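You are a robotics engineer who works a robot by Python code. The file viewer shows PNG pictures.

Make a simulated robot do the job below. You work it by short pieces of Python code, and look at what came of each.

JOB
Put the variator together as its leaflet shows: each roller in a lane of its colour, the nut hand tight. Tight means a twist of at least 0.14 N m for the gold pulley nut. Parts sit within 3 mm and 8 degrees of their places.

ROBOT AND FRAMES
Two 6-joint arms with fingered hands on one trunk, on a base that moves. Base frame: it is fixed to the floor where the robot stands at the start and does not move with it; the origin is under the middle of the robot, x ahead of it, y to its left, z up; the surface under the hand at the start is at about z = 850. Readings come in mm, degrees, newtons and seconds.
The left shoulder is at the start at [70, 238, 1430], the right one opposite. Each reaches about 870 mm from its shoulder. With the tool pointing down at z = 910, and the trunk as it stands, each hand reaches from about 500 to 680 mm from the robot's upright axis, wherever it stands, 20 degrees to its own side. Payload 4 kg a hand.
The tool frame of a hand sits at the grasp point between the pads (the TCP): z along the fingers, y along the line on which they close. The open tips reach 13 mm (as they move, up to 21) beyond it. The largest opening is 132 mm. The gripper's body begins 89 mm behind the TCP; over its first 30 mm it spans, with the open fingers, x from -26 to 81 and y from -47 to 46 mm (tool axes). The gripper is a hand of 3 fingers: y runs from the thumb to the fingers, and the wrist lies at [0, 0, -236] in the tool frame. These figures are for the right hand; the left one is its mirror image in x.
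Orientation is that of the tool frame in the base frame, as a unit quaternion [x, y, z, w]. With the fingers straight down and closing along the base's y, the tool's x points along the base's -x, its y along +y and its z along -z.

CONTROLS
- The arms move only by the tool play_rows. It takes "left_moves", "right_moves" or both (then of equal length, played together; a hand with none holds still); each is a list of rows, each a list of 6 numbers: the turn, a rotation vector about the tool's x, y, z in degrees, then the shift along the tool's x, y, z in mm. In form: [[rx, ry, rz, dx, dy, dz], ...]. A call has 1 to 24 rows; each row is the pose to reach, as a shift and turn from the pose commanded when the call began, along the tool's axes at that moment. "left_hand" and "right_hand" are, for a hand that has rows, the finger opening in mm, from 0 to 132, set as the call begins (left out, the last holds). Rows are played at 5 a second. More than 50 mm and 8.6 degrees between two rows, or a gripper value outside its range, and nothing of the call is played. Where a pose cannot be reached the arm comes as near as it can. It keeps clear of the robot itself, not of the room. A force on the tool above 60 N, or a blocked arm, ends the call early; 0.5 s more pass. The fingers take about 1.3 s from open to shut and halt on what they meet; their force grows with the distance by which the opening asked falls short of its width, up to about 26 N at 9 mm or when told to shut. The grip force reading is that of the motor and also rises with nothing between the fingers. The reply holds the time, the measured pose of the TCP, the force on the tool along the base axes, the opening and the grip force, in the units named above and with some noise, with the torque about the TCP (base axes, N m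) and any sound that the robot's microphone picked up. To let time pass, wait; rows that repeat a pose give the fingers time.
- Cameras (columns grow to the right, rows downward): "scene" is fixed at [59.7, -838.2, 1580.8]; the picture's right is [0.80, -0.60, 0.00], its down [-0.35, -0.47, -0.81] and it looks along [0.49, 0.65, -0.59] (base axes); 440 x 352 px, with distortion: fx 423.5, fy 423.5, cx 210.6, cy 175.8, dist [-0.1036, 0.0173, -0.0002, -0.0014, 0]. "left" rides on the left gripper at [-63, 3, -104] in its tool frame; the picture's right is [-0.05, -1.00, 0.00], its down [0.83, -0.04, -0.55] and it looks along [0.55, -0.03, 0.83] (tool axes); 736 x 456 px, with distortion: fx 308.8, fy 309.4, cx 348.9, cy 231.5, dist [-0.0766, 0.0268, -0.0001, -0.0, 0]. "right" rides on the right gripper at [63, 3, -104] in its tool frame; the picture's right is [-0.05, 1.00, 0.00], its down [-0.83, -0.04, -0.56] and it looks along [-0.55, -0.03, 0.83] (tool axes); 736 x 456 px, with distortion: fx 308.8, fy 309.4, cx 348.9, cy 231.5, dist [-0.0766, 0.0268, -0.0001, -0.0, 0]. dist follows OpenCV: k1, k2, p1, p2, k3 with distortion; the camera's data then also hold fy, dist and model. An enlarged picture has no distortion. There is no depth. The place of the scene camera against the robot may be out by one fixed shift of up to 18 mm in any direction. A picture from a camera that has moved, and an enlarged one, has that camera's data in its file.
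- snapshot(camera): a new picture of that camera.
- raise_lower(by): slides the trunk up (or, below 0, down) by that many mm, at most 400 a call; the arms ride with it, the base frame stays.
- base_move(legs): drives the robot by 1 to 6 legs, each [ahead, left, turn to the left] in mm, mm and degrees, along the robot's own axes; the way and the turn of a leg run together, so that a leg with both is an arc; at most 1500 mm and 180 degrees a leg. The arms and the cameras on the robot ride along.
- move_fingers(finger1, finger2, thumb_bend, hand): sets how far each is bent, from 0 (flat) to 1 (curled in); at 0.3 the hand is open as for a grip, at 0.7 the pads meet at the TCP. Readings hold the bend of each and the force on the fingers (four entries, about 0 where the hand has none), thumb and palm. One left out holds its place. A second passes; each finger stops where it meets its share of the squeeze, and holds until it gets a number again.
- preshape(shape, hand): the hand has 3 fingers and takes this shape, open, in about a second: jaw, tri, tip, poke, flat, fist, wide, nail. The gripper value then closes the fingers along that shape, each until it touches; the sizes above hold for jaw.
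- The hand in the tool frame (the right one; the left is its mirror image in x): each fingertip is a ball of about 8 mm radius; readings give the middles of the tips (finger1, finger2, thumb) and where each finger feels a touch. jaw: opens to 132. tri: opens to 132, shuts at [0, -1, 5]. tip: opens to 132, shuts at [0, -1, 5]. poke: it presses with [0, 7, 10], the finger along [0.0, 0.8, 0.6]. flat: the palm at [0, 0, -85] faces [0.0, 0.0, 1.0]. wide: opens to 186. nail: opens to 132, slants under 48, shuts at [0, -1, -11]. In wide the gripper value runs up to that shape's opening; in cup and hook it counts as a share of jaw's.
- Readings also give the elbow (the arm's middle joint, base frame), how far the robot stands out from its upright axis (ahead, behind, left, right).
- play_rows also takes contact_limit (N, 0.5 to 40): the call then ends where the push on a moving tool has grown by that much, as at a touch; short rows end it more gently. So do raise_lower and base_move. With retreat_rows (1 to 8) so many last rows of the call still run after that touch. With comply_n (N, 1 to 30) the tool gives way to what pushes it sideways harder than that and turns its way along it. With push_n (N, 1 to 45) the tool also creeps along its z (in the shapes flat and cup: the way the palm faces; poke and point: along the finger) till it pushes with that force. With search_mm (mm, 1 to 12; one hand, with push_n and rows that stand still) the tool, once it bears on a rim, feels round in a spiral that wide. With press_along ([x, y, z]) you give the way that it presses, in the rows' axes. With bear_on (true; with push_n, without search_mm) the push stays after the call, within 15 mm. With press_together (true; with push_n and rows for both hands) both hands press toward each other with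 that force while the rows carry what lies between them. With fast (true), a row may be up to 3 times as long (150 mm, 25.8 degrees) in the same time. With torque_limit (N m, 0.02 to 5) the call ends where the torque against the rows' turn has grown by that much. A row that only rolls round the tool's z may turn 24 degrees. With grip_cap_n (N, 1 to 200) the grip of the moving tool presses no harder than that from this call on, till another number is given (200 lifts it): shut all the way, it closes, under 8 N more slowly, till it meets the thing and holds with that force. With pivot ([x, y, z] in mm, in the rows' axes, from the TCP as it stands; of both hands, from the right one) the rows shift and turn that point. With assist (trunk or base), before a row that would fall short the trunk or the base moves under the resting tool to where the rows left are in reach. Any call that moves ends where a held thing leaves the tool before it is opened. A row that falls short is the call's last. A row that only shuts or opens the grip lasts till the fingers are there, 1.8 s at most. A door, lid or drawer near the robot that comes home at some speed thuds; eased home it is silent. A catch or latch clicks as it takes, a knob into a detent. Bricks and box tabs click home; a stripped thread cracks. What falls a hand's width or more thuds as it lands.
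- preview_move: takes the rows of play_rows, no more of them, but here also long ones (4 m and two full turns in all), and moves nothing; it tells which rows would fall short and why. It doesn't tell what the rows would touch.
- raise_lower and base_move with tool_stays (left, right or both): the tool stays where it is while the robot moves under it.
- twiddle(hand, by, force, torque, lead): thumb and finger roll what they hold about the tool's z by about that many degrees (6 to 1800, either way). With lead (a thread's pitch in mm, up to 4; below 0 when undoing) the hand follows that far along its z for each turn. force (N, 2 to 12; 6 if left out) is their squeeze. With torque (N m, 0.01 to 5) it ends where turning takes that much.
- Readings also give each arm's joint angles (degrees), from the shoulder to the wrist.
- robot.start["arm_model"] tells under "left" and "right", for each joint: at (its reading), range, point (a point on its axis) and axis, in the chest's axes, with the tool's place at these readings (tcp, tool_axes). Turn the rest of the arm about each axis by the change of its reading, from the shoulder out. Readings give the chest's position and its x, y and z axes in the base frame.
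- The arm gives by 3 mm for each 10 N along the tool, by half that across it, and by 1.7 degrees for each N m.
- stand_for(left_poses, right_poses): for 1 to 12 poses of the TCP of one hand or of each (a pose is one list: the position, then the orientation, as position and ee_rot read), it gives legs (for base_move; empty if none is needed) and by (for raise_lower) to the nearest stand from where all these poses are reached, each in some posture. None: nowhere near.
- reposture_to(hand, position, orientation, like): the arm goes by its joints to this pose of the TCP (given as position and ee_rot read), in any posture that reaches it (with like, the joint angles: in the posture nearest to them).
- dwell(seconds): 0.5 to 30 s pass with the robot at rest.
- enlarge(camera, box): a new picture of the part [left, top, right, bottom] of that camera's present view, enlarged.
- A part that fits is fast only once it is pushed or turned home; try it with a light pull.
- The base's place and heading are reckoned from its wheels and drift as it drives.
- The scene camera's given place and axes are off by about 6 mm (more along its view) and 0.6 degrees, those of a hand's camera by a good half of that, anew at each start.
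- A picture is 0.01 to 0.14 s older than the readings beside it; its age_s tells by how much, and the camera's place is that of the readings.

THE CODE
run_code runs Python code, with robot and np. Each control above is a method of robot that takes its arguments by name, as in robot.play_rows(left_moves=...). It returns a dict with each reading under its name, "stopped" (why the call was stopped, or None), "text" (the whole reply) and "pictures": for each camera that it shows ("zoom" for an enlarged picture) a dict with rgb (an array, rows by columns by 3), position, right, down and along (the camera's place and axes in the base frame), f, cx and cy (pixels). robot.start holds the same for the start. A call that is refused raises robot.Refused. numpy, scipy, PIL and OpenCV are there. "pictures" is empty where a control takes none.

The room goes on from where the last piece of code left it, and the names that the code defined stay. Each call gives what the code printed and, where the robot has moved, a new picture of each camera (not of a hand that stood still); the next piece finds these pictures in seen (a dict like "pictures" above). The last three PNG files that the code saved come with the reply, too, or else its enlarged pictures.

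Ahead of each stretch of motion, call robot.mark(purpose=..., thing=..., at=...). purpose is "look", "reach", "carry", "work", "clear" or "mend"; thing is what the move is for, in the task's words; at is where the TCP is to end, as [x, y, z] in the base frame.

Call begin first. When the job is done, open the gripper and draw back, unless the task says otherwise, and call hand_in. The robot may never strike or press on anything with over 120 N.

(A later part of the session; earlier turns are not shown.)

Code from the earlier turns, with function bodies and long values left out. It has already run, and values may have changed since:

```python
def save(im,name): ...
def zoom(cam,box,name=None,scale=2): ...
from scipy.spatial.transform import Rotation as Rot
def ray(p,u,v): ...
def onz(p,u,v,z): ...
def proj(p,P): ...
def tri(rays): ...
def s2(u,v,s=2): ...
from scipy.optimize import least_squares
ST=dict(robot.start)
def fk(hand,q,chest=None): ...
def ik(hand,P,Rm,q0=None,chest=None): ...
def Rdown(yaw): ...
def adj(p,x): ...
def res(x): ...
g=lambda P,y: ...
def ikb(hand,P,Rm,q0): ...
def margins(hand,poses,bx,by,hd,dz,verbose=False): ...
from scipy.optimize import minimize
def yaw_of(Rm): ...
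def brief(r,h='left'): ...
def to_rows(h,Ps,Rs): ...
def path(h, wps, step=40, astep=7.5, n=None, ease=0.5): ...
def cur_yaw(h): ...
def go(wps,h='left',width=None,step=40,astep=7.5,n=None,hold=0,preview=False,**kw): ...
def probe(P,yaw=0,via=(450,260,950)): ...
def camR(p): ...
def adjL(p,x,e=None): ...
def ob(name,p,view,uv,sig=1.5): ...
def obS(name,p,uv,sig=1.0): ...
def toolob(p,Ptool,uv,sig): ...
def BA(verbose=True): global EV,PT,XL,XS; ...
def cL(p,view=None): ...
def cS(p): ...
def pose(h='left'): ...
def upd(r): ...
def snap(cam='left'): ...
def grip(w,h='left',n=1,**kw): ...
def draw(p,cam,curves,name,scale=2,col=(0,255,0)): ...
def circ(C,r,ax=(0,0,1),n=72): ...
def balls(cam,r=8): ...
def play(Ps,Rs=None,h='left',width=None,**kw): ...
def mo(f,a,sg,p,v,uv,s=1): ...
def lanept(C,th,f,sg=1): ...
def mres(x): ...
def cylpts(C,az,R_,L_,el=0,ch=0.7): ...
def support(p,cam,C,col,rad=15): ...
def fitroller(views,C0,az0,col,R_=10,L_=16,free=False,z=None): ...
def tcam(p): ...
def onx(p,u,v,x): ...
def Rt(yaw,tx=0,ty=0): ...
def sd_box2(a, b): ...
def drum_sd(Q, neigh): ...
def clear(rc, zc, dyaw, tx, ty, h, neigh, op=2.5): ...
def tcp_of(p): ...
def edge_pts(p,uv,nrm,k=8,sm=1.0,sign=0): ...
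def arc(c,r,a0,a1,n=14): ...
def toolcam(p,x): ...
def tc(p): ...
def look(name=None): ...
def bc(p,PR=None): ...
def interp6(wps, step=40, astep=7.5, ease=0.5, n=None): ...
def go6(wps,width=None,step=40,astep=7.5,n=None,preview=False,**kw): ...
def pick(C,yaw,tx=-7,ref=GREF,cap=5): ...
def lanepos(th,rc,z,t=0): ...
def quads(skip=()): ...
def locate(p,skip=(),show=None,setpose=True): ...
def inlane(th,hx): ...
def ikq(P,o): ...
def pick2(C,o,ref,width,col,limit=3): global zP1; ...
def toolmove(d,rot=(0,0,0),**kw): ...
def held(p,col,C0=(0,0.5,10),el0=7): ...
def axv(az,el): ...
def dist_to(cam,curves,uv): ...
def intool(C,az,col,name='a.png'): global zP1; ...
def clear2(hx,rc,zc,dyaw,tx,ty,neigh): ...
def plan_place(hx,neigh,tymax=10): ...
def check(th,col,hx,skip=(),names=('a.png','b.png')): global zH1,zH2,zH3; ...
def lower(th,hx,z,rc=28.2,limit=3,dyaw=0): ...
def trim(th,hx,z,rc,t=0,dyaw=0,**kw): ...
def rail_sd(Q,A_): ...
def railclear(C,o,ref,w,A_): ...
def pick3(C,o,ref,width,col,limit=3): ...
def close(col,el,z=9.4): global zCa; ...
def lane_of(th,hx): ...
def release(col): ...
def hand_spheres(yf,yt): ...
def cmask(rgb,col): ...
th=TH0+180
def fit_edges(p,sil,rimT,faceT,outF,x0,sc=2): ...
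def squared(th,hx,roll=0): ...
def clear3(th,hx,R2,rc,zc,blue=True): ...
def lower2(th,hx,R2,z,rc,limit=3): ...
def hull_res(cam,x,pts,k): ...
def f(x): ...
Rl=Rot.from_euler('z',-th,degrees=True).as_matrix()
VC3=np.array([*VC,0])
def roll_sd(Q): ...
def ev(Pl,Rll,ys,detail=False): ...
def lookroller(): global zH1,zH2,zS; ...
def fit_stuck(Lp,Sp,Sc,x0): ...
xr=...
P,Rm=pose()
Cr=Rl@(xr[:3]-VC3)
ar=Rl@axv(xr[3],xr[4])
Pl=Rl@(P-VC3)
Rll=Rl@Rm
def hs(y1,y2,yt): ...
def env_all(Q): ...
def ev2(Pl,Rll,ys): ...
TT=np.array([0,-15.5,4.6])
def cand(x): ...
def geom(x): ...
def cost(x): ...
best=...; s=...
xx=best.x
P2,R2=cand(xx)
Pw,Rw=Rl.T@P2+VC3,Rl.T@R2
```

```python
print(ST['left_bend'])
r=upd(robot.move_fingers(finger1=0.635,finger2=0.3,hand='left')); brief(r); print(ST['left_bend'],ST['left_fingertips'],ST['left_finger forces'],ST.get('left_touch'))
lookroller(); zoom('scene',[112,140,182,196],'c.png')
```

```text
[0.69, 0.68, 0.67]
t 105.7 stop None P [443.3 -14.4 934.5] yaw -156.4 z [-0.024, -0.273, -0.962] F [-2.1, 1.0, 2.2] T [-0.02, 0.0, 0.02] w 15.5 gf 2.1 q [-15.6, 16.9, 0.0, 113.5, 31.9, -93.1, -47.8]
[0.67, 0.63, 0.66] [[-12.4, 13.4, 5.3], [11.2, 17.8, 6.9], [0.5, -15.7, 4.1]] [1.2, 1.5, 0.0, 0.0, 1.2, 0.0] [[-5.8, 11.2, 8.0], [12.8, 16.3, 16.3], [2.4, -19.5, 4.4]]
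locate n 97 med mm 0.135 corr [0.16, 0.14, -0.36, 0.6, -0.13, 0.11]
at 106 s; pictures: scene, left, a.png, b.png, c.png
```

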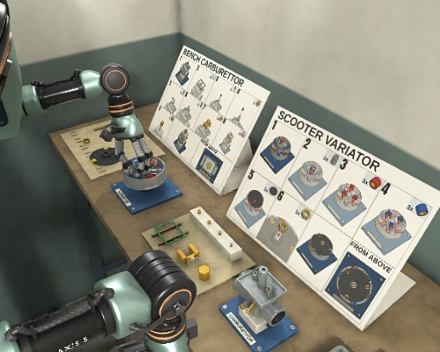

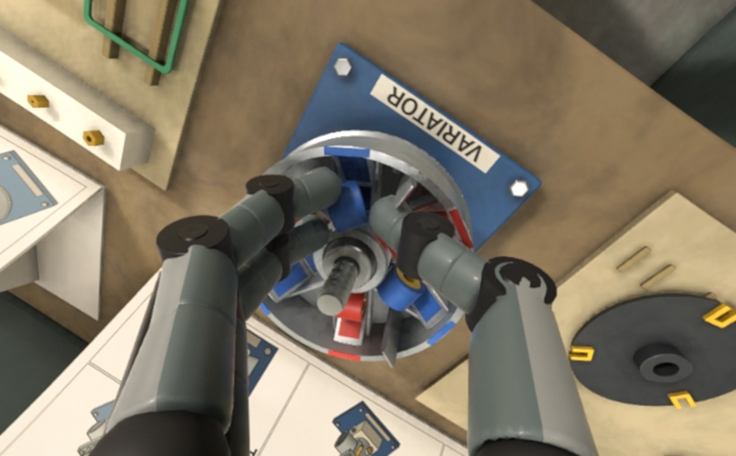

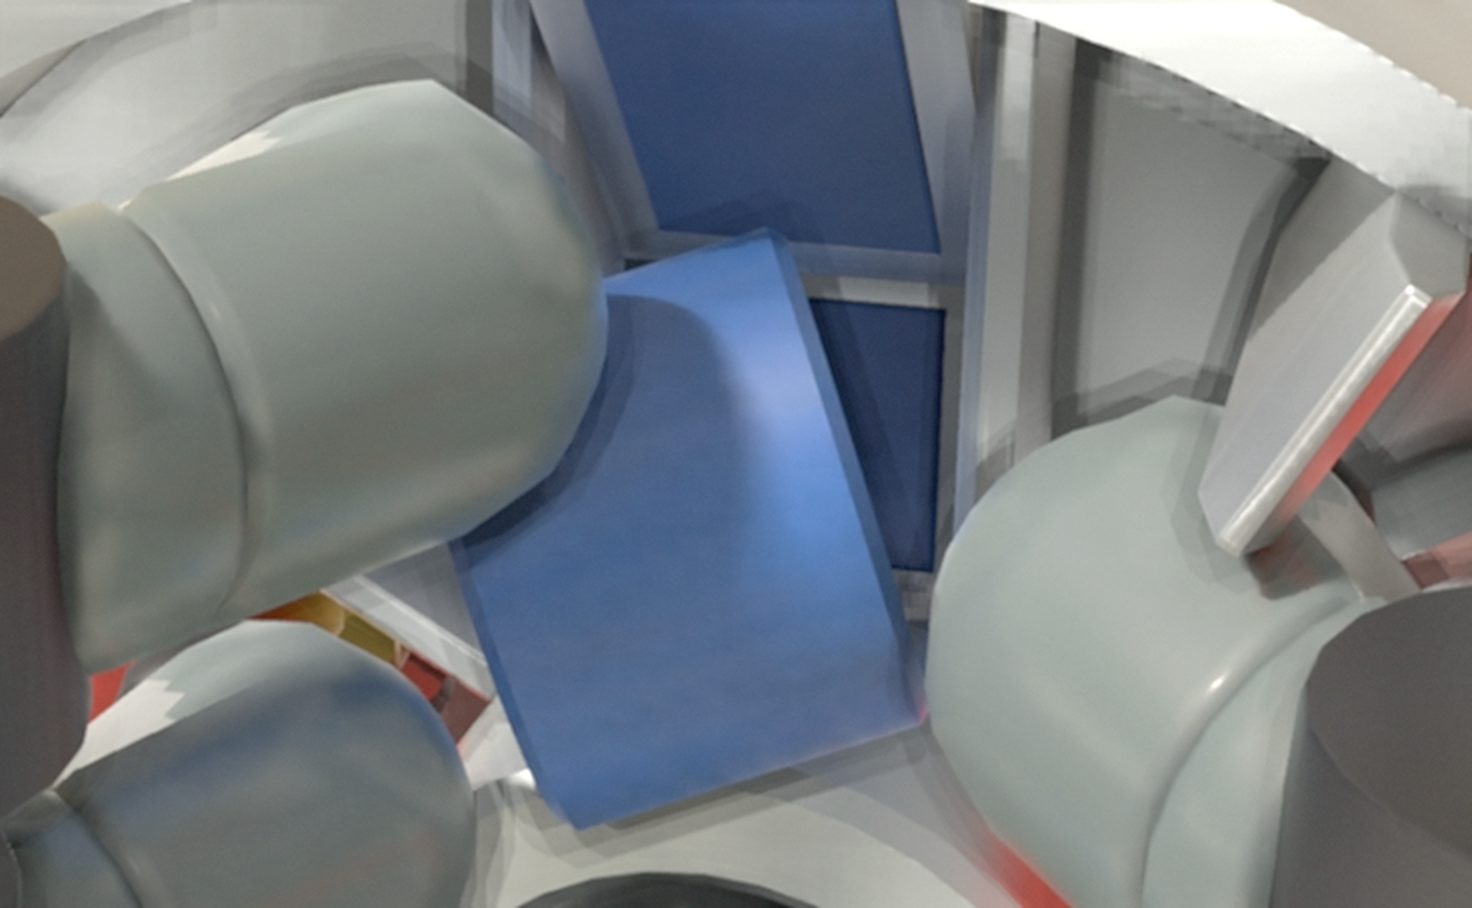

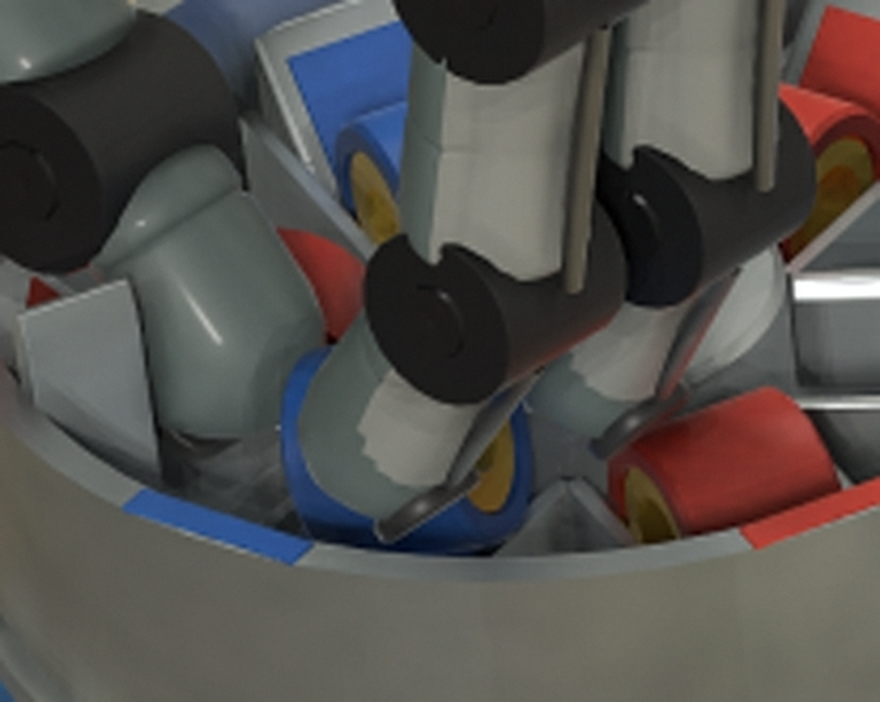

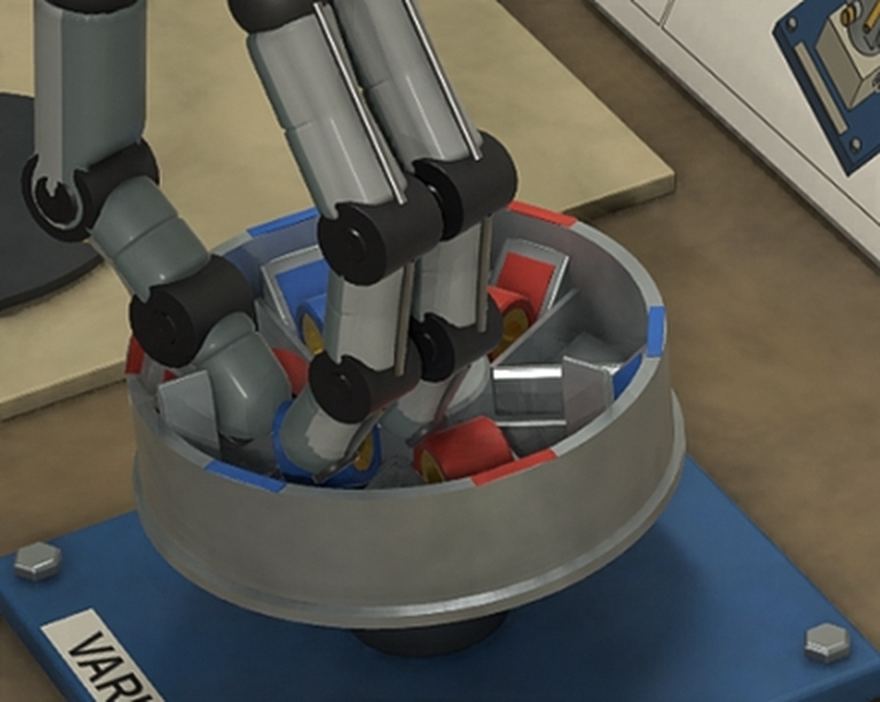

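```python
import inspect
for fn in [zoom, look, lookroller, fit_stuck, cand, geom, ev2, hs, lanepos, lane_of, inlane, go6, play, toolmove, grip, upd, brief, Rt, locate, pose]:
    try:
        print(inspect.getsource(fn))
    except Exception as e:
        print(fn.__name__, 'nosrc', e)
r=lookroller()
print(r)
```

```text
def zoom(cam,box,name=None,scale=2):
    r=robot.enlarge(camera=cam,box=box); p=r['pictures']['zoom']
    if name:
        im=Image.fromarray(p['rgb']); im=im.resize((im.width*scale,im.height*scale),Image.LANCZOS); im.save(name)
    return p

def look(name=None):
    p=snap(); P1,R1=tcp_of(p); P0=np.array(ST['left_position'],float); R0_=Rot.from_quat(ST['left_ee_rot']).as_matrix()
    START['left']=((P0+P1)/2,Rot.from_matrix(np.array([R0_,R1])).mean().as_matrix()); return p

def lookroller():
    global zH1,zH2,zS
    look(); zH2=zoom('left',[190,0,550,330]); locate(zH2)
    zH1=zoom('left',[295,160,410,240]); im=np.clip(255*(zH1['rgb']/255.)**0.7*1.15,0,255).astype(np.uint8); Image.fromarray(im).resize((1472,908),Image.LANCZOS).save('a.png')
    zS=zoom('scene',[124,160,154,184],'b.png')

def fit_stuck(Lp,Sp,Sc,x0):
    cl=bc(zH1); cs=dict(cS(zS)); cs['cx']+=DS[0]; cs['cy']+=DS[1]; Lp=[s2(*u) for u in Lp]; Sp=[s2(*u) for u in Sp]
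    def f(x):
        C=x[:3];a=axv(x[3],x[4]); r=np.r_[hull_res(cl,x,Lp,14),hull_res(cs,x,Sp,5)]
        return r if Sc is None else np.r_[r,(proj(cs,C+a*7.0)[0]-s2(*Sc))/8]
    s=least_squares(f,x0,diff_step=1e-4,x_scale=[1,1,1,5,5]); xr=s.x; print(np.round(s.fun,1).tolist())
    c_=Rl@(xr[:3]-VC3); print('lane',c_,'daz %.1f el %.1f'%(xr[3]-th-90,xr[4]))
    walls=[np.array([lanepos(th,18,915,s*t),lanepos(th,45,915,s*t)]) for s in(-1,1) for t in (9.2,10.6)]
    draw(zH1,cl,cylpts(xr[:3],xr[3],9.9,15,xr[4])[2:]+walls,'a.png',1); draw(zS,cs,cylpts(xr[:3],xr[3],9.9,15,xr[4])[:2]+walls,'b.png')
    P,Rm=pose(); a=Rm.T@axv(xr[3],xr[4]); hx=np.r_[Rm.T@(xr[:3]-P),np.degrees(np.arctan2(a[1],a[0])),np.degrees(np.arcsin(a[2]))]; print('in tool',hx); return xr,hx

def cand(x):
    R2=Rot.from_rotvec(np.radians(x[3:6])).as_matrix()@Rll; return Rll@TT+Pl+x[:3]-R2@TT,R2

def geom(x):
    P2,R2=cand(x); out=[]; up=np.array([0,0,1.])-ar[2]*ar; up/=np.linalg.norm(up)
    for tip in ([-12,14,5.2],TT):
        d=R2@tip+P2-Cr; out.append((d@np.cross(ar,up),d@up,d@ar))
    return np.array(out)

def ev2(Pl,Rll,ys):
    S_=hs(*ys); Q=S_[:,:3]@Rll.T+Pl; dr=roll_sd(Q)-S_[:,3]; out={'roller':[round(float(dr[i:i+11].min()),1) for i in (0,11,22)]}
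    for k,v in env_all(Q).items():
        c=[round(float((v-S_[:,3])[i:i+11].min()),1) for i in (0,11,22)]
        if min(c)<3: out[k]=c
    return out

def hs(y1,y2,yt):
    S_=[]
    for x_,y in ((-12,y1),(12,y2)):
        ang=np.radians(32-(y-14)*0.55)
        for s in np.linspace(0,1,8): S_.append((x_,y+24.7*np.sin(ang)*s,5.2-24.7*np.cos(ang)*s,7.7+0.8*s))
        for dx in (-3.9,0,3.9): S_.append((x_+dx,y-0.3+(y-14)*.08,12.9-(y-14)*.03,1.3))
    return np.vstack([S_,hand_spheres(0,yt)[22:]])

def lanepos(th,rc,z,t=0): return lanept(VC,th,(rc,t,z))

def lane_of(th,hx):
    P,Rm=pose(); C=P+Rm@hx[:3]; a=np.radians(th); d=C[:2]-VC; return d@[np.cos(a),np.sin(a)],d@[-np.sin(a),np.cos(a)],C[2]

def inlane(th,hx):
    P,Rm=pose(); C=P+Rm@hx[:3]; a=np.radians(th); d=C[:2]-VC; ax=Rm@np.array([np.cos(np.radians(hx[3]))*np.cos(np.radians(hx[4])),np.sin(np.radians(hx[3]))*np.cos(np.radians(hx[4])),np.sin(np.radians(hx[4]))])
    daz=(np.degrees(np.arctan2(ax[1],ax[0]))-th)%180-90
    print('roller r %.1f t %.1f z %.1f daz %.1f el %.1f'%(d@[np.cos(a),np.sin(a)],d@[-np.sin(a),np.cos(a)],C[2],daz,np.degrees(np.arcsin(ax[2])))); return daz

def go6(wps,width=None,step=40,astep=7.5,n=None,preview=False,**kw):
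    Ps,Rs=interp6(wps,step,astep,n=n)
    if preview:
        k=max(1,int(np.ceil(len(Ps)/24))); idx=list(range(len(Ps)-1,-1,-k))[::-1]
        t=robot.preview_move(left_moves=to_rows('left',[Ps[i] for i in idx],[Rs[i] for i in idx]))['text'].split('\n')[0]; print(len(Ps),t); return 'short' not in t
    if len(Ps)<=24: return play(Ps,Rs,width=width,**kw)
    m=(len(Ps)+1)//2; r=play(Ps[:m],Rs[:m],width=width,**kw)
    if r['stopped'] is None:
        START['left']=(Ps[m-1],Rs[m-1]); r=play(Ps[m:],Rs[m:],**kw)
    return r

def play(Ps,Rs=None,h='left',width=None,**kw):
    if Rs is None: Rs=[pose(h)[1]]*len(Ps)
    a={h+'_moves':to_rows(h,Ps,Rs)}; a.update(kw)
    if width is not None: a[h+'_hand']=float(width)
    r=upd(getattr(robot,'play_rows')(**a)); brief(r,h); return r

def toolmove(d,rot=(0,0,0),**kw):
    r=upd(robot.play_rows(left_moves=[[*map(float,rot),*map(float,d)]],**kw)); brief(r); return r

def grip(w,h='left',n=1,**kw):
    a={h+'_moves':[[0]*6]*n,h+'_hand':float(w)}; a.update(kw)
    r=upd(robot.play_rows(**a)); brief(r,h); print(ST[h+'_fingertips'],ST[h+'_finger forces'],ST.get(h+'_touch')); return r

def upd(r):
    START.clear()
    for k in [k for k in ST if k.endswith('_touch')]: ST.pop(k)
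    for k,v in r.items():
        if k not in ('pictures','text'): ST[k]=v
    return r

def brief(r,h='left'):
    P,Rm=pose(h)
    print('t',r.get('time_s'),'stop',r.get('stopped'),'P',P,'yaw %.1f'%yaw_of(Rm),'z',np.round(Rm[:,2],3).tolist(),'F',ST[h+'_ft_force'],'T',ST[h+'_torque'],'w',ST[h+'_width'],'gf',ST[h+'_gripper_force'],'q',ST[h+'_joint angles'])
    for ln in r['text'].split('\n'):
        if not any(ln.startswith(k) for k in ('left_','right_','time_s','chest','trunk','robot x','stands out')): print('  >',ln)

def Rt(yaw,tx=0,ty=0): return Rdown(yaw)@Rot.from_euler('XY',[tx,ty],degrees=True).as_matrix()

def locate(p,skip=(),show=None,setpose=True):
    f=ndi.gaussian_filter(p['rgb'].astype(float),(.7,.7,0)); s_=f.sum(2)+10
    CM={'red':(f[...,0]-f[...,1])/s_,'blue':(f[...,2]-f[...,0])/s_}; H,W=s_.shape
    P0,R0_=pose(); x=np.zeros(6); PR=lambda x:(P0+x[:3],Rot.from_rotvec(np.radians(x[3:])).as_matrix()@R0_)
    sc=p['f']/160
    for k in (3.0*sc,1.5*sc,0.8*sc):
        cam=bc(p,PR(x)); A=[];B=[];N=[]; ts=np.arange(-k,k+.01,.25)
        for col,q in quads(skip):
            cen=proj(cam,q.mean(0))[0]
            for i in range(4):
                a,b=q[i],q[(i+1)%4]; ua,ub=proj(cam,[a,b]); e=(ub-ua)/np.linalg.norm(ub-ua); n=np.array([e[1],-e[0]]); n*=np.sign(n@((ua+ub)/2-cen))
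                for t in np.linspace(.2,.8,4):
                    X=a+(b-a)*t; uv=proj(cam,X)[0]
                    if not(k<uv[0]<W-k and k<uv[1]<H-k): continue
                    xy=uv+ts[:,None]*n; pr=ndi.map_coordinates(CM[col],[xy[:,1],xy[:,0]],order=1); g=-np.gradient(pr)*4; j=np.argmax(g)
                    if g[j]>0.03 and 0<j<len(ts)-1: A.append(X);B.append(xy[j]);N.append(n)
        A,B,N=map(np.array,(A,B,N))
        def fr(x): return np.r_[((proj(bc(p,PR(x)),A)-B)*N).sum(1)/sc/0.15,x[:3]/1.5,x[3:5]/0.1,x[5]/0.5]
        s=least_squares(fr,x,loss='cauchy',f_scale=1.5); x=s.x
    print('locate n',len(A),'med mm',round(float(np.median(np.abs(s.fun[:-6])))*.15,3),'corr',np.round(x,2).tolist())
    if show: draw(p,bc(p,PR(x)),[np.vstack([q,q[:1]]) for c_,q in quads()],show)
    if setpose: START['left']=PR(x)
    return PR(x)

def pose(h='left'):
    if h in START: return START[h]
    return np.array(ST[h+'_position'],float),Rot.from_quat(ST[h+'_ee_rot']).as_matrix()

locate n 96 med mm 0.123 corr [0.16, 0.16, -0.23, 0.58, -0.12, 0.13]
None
at 106 s; pictures: a.png, b.png
```

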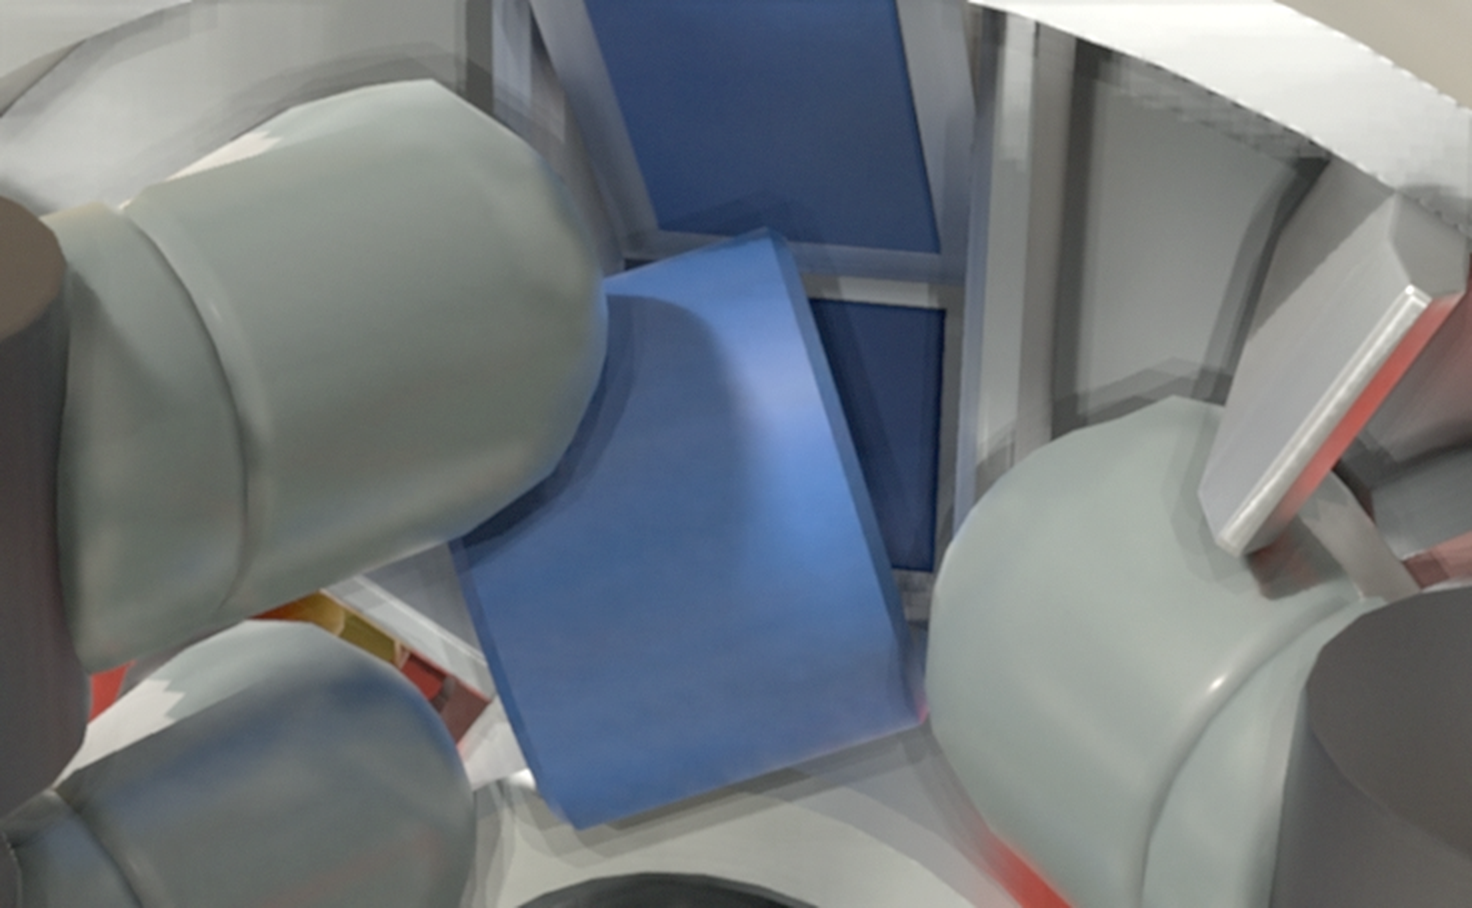

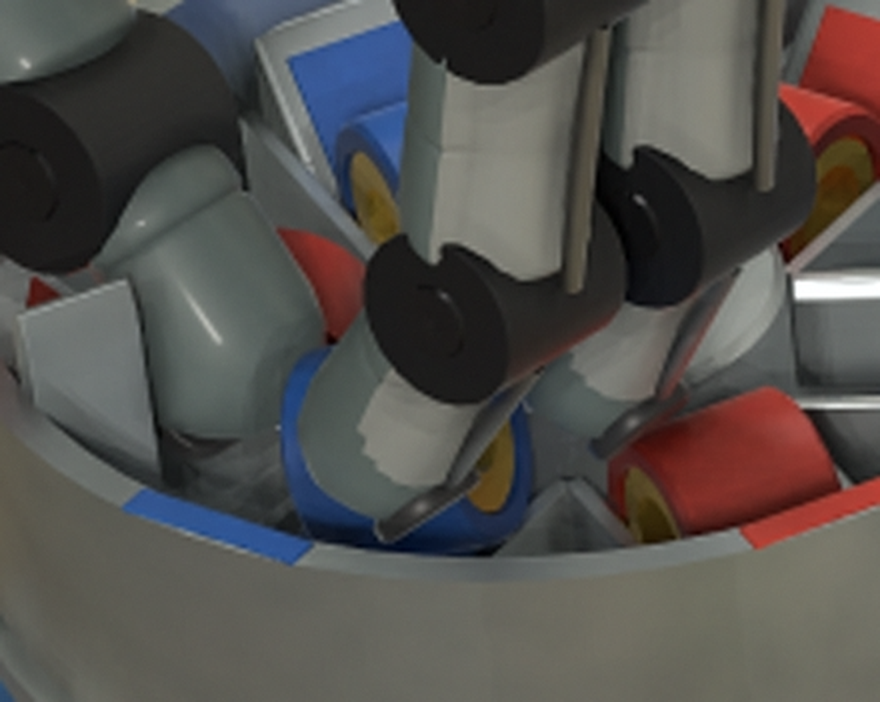

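```python
print('xr',xr,'th',th,'TT',TT)
print(Rl,VC3)
Lp=[(607,278),(768,229),(793,250),(850,450),(905,620),(922,723),(580,828),(555,800),(505,700),(450,545)]
Sp=[(281,440),(288,380),(305,355),(290,505),(531,450),(524,505)]
xr,hx=fit_stuck(Lp,Sp,None,xr)
print({k:v for k,v in ST.items() if k.startswith('left')})
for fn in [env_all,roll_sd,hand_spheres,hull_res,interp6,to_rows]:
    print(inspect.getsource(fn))
P,Rm=pose(); print(Rl@(P-VC3)); print(Rl@Rm)
for tip in ST['left_fingertips']: print(tip)
```

```text
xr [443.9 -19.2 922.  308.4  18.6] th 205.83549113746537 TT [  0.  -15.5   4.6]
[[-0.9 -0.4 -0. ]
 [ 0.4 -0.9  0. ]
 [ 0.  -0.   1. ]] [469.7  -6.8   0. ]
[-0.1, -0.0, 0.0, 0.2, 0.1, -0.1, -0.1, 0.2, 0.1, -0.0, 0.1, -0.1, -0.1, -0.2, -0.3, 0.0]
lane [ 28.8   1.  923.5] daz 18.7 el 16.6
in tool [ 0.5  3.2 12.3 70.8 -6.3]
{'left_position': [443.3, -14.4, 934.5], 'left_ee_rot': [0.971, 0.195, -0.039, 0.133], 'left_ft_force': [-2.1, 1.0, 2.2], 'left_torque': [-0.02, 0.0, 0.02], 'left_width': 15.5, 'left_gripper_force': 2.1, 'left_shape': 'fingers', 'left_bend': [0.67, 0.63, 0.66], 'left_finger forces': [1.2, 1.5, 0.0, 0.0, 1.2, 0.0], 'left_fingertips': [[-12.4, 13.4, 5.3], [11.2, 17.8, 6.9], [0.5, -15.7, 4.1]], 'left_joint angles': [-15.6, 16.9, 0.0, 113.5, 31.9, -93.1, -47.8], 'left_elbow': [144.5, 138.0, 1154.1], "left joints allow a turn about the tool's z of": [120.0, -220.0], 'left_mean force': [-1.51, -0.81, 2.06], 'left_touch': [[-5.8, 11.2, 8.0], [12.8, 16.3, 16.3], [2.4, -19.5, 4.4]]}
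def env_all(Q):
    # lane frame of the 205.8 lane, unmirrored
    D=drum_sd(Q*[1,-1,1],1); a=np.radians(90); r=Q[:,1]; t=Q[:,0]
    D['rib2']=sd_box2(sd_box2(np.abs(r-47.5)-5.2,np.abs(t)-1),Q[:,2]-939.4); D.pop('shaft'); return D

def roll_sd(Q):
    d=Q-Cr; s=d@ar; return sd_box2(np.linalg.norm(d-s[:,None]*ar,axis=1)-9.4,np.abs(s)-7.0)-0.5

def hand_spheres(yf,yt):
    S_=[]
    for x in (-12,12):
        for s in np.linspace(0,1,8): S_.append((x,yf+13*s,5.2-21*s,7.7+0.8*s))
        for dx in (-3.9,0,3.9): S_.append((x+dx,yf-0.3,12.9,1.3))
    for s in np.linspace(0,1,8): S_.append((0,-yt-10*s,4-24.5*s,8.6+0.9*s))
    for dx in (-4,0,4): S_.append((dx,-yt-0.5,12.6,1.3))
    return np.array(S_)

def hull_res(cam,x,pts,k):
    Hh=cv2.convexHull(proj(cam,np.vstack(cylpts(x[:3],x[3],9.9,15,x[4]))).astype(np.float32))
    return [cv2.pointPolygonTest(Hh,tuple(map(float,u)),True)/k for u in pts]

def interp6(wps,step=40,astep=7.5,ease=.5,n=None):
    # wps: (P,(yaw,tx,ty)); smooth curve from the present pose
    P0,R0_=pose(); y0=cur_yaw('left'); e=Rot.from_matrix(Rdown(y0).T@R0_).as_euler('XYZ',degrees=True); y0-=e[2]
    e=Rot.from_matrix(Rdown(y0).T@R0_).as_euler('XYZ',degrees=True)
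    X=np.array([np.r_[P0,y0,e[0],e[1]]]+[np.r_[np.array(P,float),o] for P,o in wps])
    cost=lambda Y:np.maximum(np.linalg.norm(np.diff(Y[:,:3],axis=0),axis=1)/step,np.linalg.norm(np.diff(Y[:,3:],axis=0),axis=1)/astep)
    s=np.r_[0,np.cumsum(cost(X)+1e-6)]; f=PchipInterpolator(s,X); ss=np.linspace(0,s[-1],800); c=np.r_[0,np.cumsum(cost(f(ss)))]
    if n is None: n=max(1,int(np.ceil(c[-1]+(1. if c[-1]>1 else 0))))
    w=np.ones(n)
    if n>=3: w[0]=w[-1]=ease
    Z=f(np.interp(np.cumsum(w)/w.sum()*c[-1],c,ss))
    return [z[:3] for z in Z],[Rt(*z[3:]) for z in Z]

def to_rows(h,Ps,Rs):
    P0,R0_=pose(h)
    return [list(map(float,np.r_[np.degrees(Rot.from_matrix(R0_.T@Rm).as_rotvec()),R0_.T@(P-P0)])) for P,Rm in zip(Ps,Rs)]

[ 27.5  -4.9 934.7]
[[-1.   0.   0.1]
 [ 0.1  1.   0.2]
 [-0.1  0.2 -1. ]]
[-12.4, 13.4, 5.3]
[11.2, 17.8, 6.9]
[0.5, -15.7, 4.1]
at 106 s; pictures: a.png, b.png
```

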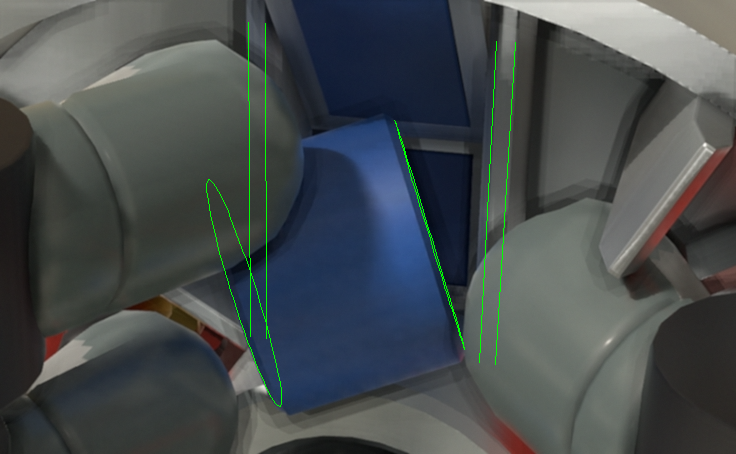

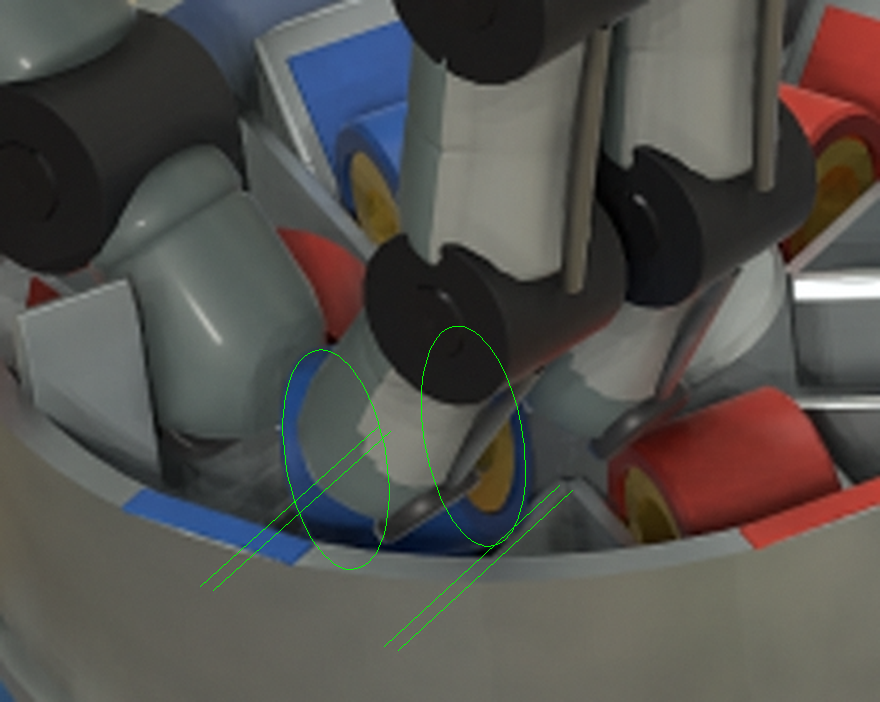

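```python
np.set_printoptions(precision=2,suppress=True)
P,Rm=pose(); Pl=Rl@(P-VC3); Rll=Rl@Rm; Cr=Rl@(xr[:3]-VC3); ar=Rl@axv(xr[3],xr[4])
print(Pl,Rll,Cr,ar)
for tip in ST['left_fingertips']: print(Rll@np.array(tip)+Pl)
for tip in ST['left_touch']: print('touch',Rll@np.array(tip)+Pl)
print(ev2(Pl,Rll,(13.4,17.8,15.7)))
try:
    import numba; print('numba')
except Exception as e: print(e)
import shutil; print(shutil.which('gcc'),shutil.which('cc'))
```

```text
[ 27.55  -4.92 934.67] [[-0.99  0.03  0.13]
 [ 0.06  0.97  0.23]
 [-0.12  0.23 -0.96]] [ 28.8    1.05 923.51] [-0.31  0.91  0.29]
[ 40.99   8.51 934.21]
[ 17.98  14.66 930.81]
[ 27.07 -19.21 926.98]
touch [ 34.74   7.41 930.28]
touch [ 17.6   15.44 921.2 ]
touch [ 25.1  -22.72 925.57]
{'roller': [-1.1, 3.0, 1.2], 'rib': [21.3, 32.4, 0.4], 'nb': [17.5, 0.2, -1.5]}
No module named 'numba'
None None
at 106 s; pictures: none, as the robot has not moved
```

```python
for col,q in quads():
    ql=(q-VC3)@Rl.T
    if abs(ql[:,1].mean())<3 and ql[:,0].mean()>0: print(col,ql)
PH=np.radians(np.arange(-20,200,0.5)); NP=np.c_[np.zeros_like(PH),np.cos(PH),np.sin(PH)]
HUBP=np.array([(17.8*np.cos(a),17.8*np.sin(a),z) for a in np.radians(np.arange(-40,40.1,1.0)) for z in np.r_[np.arange(910,922,1.),922]])
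def rsd(Q,C,a):
    d=Q-C; s=d@a; rv_=d-np.outer(s,a); rr=np.sqrt((rv_*rv_).sum(1))+1e-9; A=rr-9.4; B=np.abs(s)-7.0
    sd=np.hypot(np.maximum(A,0),np.maximum(B,0))+np.minimum(np.maximum(A,B),0)-0.5; i=int(np.argmin(sd))
    if A[i]>0 or B[i]>0: n=max(A[i],0)*rv_[i]/rr[i]+max(B[i],0)*np.sign(s[i])*a
    else: n=rv_[i]/rr[i] if A[i]>B[i] else np.sign(s[i])*a
    return sd[i],n/np.linalg.norm(n),i
def supp(C,a,n,corner=None):
    na=n@a; p=n-na*a; L=np.linalg.norm(p); q=C-9.4*p/max(L,0.03)-0.5*n
    s=-7*np.clip(na/0.01,-1,1)
    if corner is not None and abs(na)<0.012: s=np.clip((corner-q)[1:]@a[1:]/(a[1:]@a[1:]),-7,7)
    return q+s*a
def env_contacts(C,a,ZW=915.):
    out=[]; na=NP@a; sp=NP@C-7*np.abs(na)-9.4*np.sqrt(np.maximum(1-na*na,0))-0.5
    for k,(t0,t1) in enumerate(((9.2,10.6),(-10.6,-9.2))):
        g=sp-(np.maximum(NP[:,1]*t0,NP[:,1]*t1)+np.where(NP[:,2]>=0,NP[:,2]*ZW,NP[:,2]*800)); i=int(np.argmax(g))
        if g[i]<0:
            n=NP[i]; cor=np.array([0,t1 if n[1]>0 else t0,ZW]); p=supp(C,a,n,cor)
            if abs(n@a)>0.9995: p=np.array([C[0],cor[1],min(ZW,C[2])])
            out.append(('w%d'%k,-g[i],n,p))
    for nm,n,p0 in (('floor',np.array([0,0,1.]),np.array([0,0,905.])),('ramp',RAMPN,RAMPP)):
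        p=supp(C,a,n); d=-(p-p0)@n
        if d>0: out.append((nm,d,n,p))
    if C[0]<32:
        sd,n,i=rsd(HUBP,C,a)
        if sd<0: out.append(('hub',-sd,-n,HUBP[i]))
    return out
def cr(a,b): return np.array([a[1]*b[2]-a[2]*b[1],a[2]*b[0]-a[0]*b[2],a[0]*b[1]-a[1]*b[0]])
def tipz(y): return 5.2+(y-13.4)*0.3
def simulate(C,a,ys,phases,mu_p=0.8,mu_d=0.35,tors=0.5,ZW=915.,log=True,m=0.012,dt=4e-4):
    # phases: (duration, (P,R) at the end, commanded ys or None, caps)
    C=C.copy(); a=a.copy(); ys=np.array(ys,float); v=np.zeros(3); w=np.zeros(3); I=m*55.; S={}; P0,R0_=phases[0][1]; prev=None; res=[]
    XS=(-12.2,11.6,0.3); RB=(7.7,7.7,8.6)
    for T,(P1,R1),yc,cap in phases:
        n_=int(T/dt); rv_=Rot.from_matrix(R1@R0_.T).as_rotvec(); fr=np.minimum(np.arange(1,n_+1)/(0.8*n_),1); Rs=Rot.from_rotvec(np.outer(fr,rv_)).as_matrix()@R0_; Ps=P0+np.outer(fr,P1-P0); fy=np.zeros(3); fn=np.zeros(3)
        for k in range(n_):
            Rh,Ph=Rs[k],Ps[k]; wh=rv_/(0.8*T) if fr[k]<1 else np.zeros(3)
            if yc is not None:
                for j in range(3):
                    d=yc[j]-ys[j]
                    if d>0 or fy[j]<cap[j]: ys[j]+=np.clip(d,-20*dt,20*dt)
            B=np.array([[XS[0],ys[0],tipz(ys[0])],[XS[1],ys[1],tipz(ys[1])],[XS[2],-ys[2],4.1+(ys[2]-15.7)*.2]])@Rh.T+Ph
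            VB=np.zeros((3,3)) if prev is None else (B-prev)/dt; prev=B
            cs=[(nm,d,n,p,np.zeros(3),8.,mu_d,-1) for nm,d,n,p in env_contacts(C,a,ZW)]
            for j in range(3):
                sd,n,_=rsd(B[j:j+1],C,a)
                if sd<RB[j]: p=B[j]-n*sd; cs.append((j,RB[j]-sd,-n,p,VB[j]+cr(wh,p-B[j]),2.,mu_p,j))
            F=np.array([0,0,-m*9.81]); M=np.zeros(3); S2={}; fy[:]=0; fn[:]=0
            for nm,d,n,p,vo,kk,mu,j in cs:
                r_=p-C; vr=v+cr(w,r_)-vo; vn=vr@n; N=max(kk*d-0.004*vn,0); vt=vr-vn*n
                s,tw=S.get(nm,(np.zeros(3),0.)); s=s-(s@n)*n+vt*dt; f=-kk*s-0.002*vt; L=np.linalg.norm(f)
                if L>mu*N: f*=mu*N/L; s=-f/kk
                f=f+N*n; F=F+f; M=M+cr(r_,f)
                if j>=0:
                    fn[j]=N; fy[j]=f@Rh[:,1]*(-1 if j<2 else 1); tw=np.clip(tw+(w-wh)@n*dt*20,-tors*N,tors*N); M=M-tw*n
                S2[nm]=(s,tw)
            S=S2; v=(v+F/m*1000*dt)*(1-5*dt); w=(w+M/I*1000*dt)*(1-8*dt); C=C+v*dt; a=a+cr(w,a)*dt; a/=np.linalg.norm(a)
        P0,R0_=P1,R1; st=np.r_[C,np.degrees(np.arctan2(-a[0],a[1])),np.degrees(np.arcsin(a[2]))]; res.append(st)
        if log: print('   ',np.round(st,1).tolist(),'ys',np.round(ys,1).tolist(),'N',np.round(fn,1).tolist(),list(S))
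    return res
```

```text
blue [[ 20.89   5.9  904.55]
 [ 32.66   5.77 905.54]
 [ 32.66  -5.77 905.54]
 [ 20.89  -5.9  904.55]]
blue [[ 35.79   5.83 906.74]
 [ 50.     5.93 920.78]
 [ 50.    -5.93 920.78]
 [ 35.79  -5.83 906.74]]
blue [[ 52.61   8.91 930.78]
 [ 55.46   8.99 930.4 ]
 [ 55.46  -8.99 930.4 ]
 [ 52.61  -8.91 930.78]]
at 106 s; pictures: none, as the robot has not moved
```

```python
import time
RAMPN=np.array([-0.703,0,0.711]); RAMPP=np.array([35.79,0,906.7])
H0=(Pl.copy(),Rll.copy())
def rotabout(H,c,rv,d=(0,0,0)):
    Rr=Rot.from_rotvec(np.radians(rv)).as_matrix(); c=np.array(c,float); return (c+Rr@(H[0]-c)+np.array(d,float),Rr@H[1])
t0=time.time()
for mu_p,mu_d in ((0.4,0.3),(0.8,0.3),(1.2,0.6)):
    print(mu_p,mu_d)
    simulate(Cr,ar,(14.0,17.8,15.7),[(0.1,H0,None,None),(0.4,H0,(14,12,13.5),(1,1.5,1.5)),(0.4,H0,(19,12,13.5),(1,3,3)),(0.4,H0,(19,10,12.5),(1,5,5)),(0.6,H0,(19,18,16),(1,5,5))],mu_p,mu_d,ZW=915.8)
print(time.time()-t0)
```

```text
0.4 0.3
    [28.5, 0.9, 923.3, 21.7, 19.0] ys [14.0, 17.8, 15.7] N [0.6, 0.0, 0.0] ['w0', 'hub', 0]
    [28.0, 1.2, 923.7, 18.7, 15.8] ys [14.0, 14.5, 13.5] N [0.6, 1.5, 1.2] ['hub', 0, 1, 2]
    [28.2, 0.7, 924.5, 23.1, 17.1] ys [19.0, 12.6, 13.5] N [0.0, 3.1, 3.0] ['hub', 1, 2]
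    [28.3, 0.9, 925.1, 27.7, 17.2] ys [19.0, 11.2, 12.5] N [0.0, 5.2, 5.1] ['hub', 1, 2]
    [28.6, -0.4, 922.4, -5.3, 23.4] ys [19.0, 18.0, 16.0] N [0.0, 0.0, 0.1] ['w0', 2]
0.8 0.3
    [28.4, 0.8, 923.4, 21.0, 17.1] ys [14.0, 17.8, 15.7] N [0.6, 0.0, 0.0] ['w0', 'hub', 0]
    [28.2, 1.4, 923.7, 21.6, 17.1] ys [14.0, 14.2, 13.5] N [0.6, 1.4, 1.6] ['hub', 0, 1, 2]
    [28.4, 1.2, 924.6, 27.0, 18.5] ys [19.0, 12.5, 13.5] N [0.0, 3.0, 2.9] ['hub', 1, 2]
    [28.4, 1.5, 925.3, 32.4, 18.6] ys [19.0, 11.0, 12.5] N [0.0, 5.2, 4.9] ['hub', 1, 2]
    [29.2, -0.0, 922.2, -8.4, 27.0] ys [19.0, 18.0, 16.0] N [0.0, 0.0, 0.1] ['w0', 2]
1.2 0.6
    [29.2, 0.7, 923.0, 25.2, 19.4] ys [14.0, 17.8, 15.7] N [0.9, 0.0, 0.0] ['w0', 0, 2]
    [29.0, 0.8, 923.1, 25.7, 19.1] ys [14.0, 12.4, 14.3] N [0.7, 1.4, 2.2] ['w0', 'hub', 0, 1, 2]
    [29.1, 1.7, 923.8, 30.8, 18.9] ys [19.0, 12.0, 13.5] N [0.0, 2.7, 2.5] ['hub', 1, 2]
    [29.0, 2.2, 924.8, 38.9, 20.2] ys [19.0, 10.0, 12.5] N [0.0, 5.3, 3.9] ['hub', 1, 2]
    [30.2, 0.1, 922.0, -16.5, 28.7] ys [19.0, 18.0, 16.0] N [0.0, 0.0, 0.0] ['w0', 2]
9.070040464401245
at 106 s; pictures: none, as the robot has not moved
```

```python
def env2(Q):
    D=env_all(Q); D['ramp']=np.where(np.abs(Q[:,1])<14,(Q-RAMPP)@RAMPN,9); return D
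def clearH(H,ys):
    S_=hs(*ys); Q=S_[:,:3]@H[1].T+H[0]; out={}
    for k,v in env2(Q).items():
        c=np.array([(v-S_[:,3])[i:i+11].min() for i in (0,11,22)]); out[k]=c
    return out
def show_clear(H,ys): return {k:np.round(c,1).tolist() for k,c in clearH(H,ys).items() if c.min()<2}
def balls(H,ys): return np.array([[-12.2,ys[0],tipz(ys[0])],[11.6,ys[1],tipz(ys[1])],[0.3,-ys[2],4.1+(ys[2]-15.7)*.2]])@H[1].T+H[0]
TB=balls(H0,(13.4,17.8,15.7))[2]
from scipy.optimize import minimize
def solve_pose(f2,thb,y1=None):
    def f(x):
        H=rotabout(H0,TB,x[3:6],x[:3]); ys=x[6:9]; B=balls(H,ys); c=clearH(H,ys)
        pen=np.concatenate([np.minimum(v-(-0.8 if k=='nb' else 0.7),0) for k,v in c.items()])
        return np.r_[(B[1]-f2),(B[2]-thb),pen*3,x[3:6]*0.02,(ys-16)*0.05]
    s=least_squares(f,np.r_[0,0,0,0,-8,-10,15,16,16]); x=s.x; H=rotabout(H0,TB,x[3:6],x[:3]); return x,H
for f2,thb in (((24.5,15.5,928.5),(27,-18,928)),((26.5,16,927),(27.5,-18,928)),((27.5,16.5,926),(28,-17,929))):
    x,H=solve_pose(np.array(f2),np.array(thb)); print(x,balls(H,x[6:9]).round(1).tolist(),show_clear(H,x[6:9]))
print('lift out')
for mu_p,mu_d in ((0.4,0.2),(0.8,0.35),(1.2,0.6),(1.0,1.0)):
    print(mu_p,mu_d)
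    simulate(Cr,ar,(14.0,17.8,15.7),[(0.1,H0,None,None),(0.4,H0,(19,17.8,15.7),(1,1.5,1.5)),(0.8,rotabout(H0,TB,(0,0,0),(0,0,15)),None,None)],mu_p,mu_d,ZW=915.8)
```

```text
[ -0.56  -0.71   0.23  -3.67  -5.93 -12.77  11.83  17.9   13.59] [[44.8, 3.1, 934.7], [24.5, 15.5, 928.5], [27.1, -18.0, 928.0]] {'rim': [0.7, 16.1, 11.0], 'rib': [17.0, 30.5, 1.0], 'nb': [23.4, -0.4, -0.8], 'ramp': [3.2, 0.5, -0.5]}
[ -0.46  -1.27   0.03  -5.31  -8.57 -15.25   8.02  18.9   12.98] [[44.2, -1.7, 935.0], [26.4, 16.0, 927.0], [27.3, -17.9, 928.0]] {'rim': [0.7, 14.1, 10.8], 'rib': [12.5, 30.4, 0.7], 'nb': [23.9, -0.2, -0.8], 'ramp': [2.8, 0.5, -0.5]}
[  0.54   1.28   1.68  -8.55 -19.27 -16.28  14.84  16.88  14.69] [[46.7, 7.8, 937.3], [27.5, 16.5, 926.0], [28.0, -17.0, 929.0]] {'rim': [0.7, 12.9, 10.9], 'rib': [21.9, 30.7, 0.7], 'nb': [23.3, -0.6, 0.4], 'ramp': [0.5, 0.5, -0.5]}
lift out
0.4 0.2
    [28.5, 1.0, 923.2, 22.5, 20.3] ys [14.0, 17.8, 15.7] N [0.6, 0.0, 0.0] ['w0', 'hub', 0]
    [31.5, 0.4, 921.5, -33.4, 32.1] ys [19.0, 17.8, 15.7] N [0.0, 0.0, 0.1] ['w0', 2]
    [29.5, -1.3, 918.9, 0.2, 48.6] ys [19.0, 17.8, 15.7] N [0.0, 0.0, 0.0] ['w0', 'w1']
0.8 0.35
    [28.4, 0.8, 923.4, 20.9, 17.0] ys [14.0, 17.8, 15.7] N [0.6, 0.0, 0.0] ['w0', 'hub', 0]
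    [31.5, 0.2, 921.8, -26.2, 29.6] ys [19.0, 17.8, 15.7] N [0.0, 0.0, 0.0] ['w0', 2]
    [29.0, -1.3, 918.9, -0.4, 48.2] ys [19.0, 17.8, 15.7] N [0.0, 0.0, 0.0] ['w0', 'w1']
1.2 0.6
    [29.2, 0.7, 923.0, 25.2, 19.4] ys [14.0, 17.8, 15.7] N [0.9, 0.0, 0.0] ['w0', 0, 2]
    [34.1, 1.4, 921.9, 65.4, 25.4] ys [19.0, 17.8, 15.7] N [0.0, 0.0, 0.0] ['w0', 'w1']
    [34.3, 1.4, 921.9, 64.9, 26.9] ys [19.0, 17.8, 15.7] N [0.0, 0.0, 0.0] ['w0', 'w1']
1.0 1.0
    [29.3, 0.7, 923.0, 25.3, 19.6] ys [14.0, 17.8, 15.7] N [1.1, 0.0, 0.0] ['w0', 0]
    [31.6, 3.1, 924.4, 39.0, 10.5] ys [19.0, 17.8, 15.7] N [1.1, 0.0, 0.0] ['w0', 0]
    [34.6, 1.1, 921.6, 47.4, 36.8] ys [19.0, 17.8, 15.7] N [0.0, 0.0, 0.0] ['w0', 'w1', 'ramp']
at 106 s; pictures: none, as the robot has not moved
```

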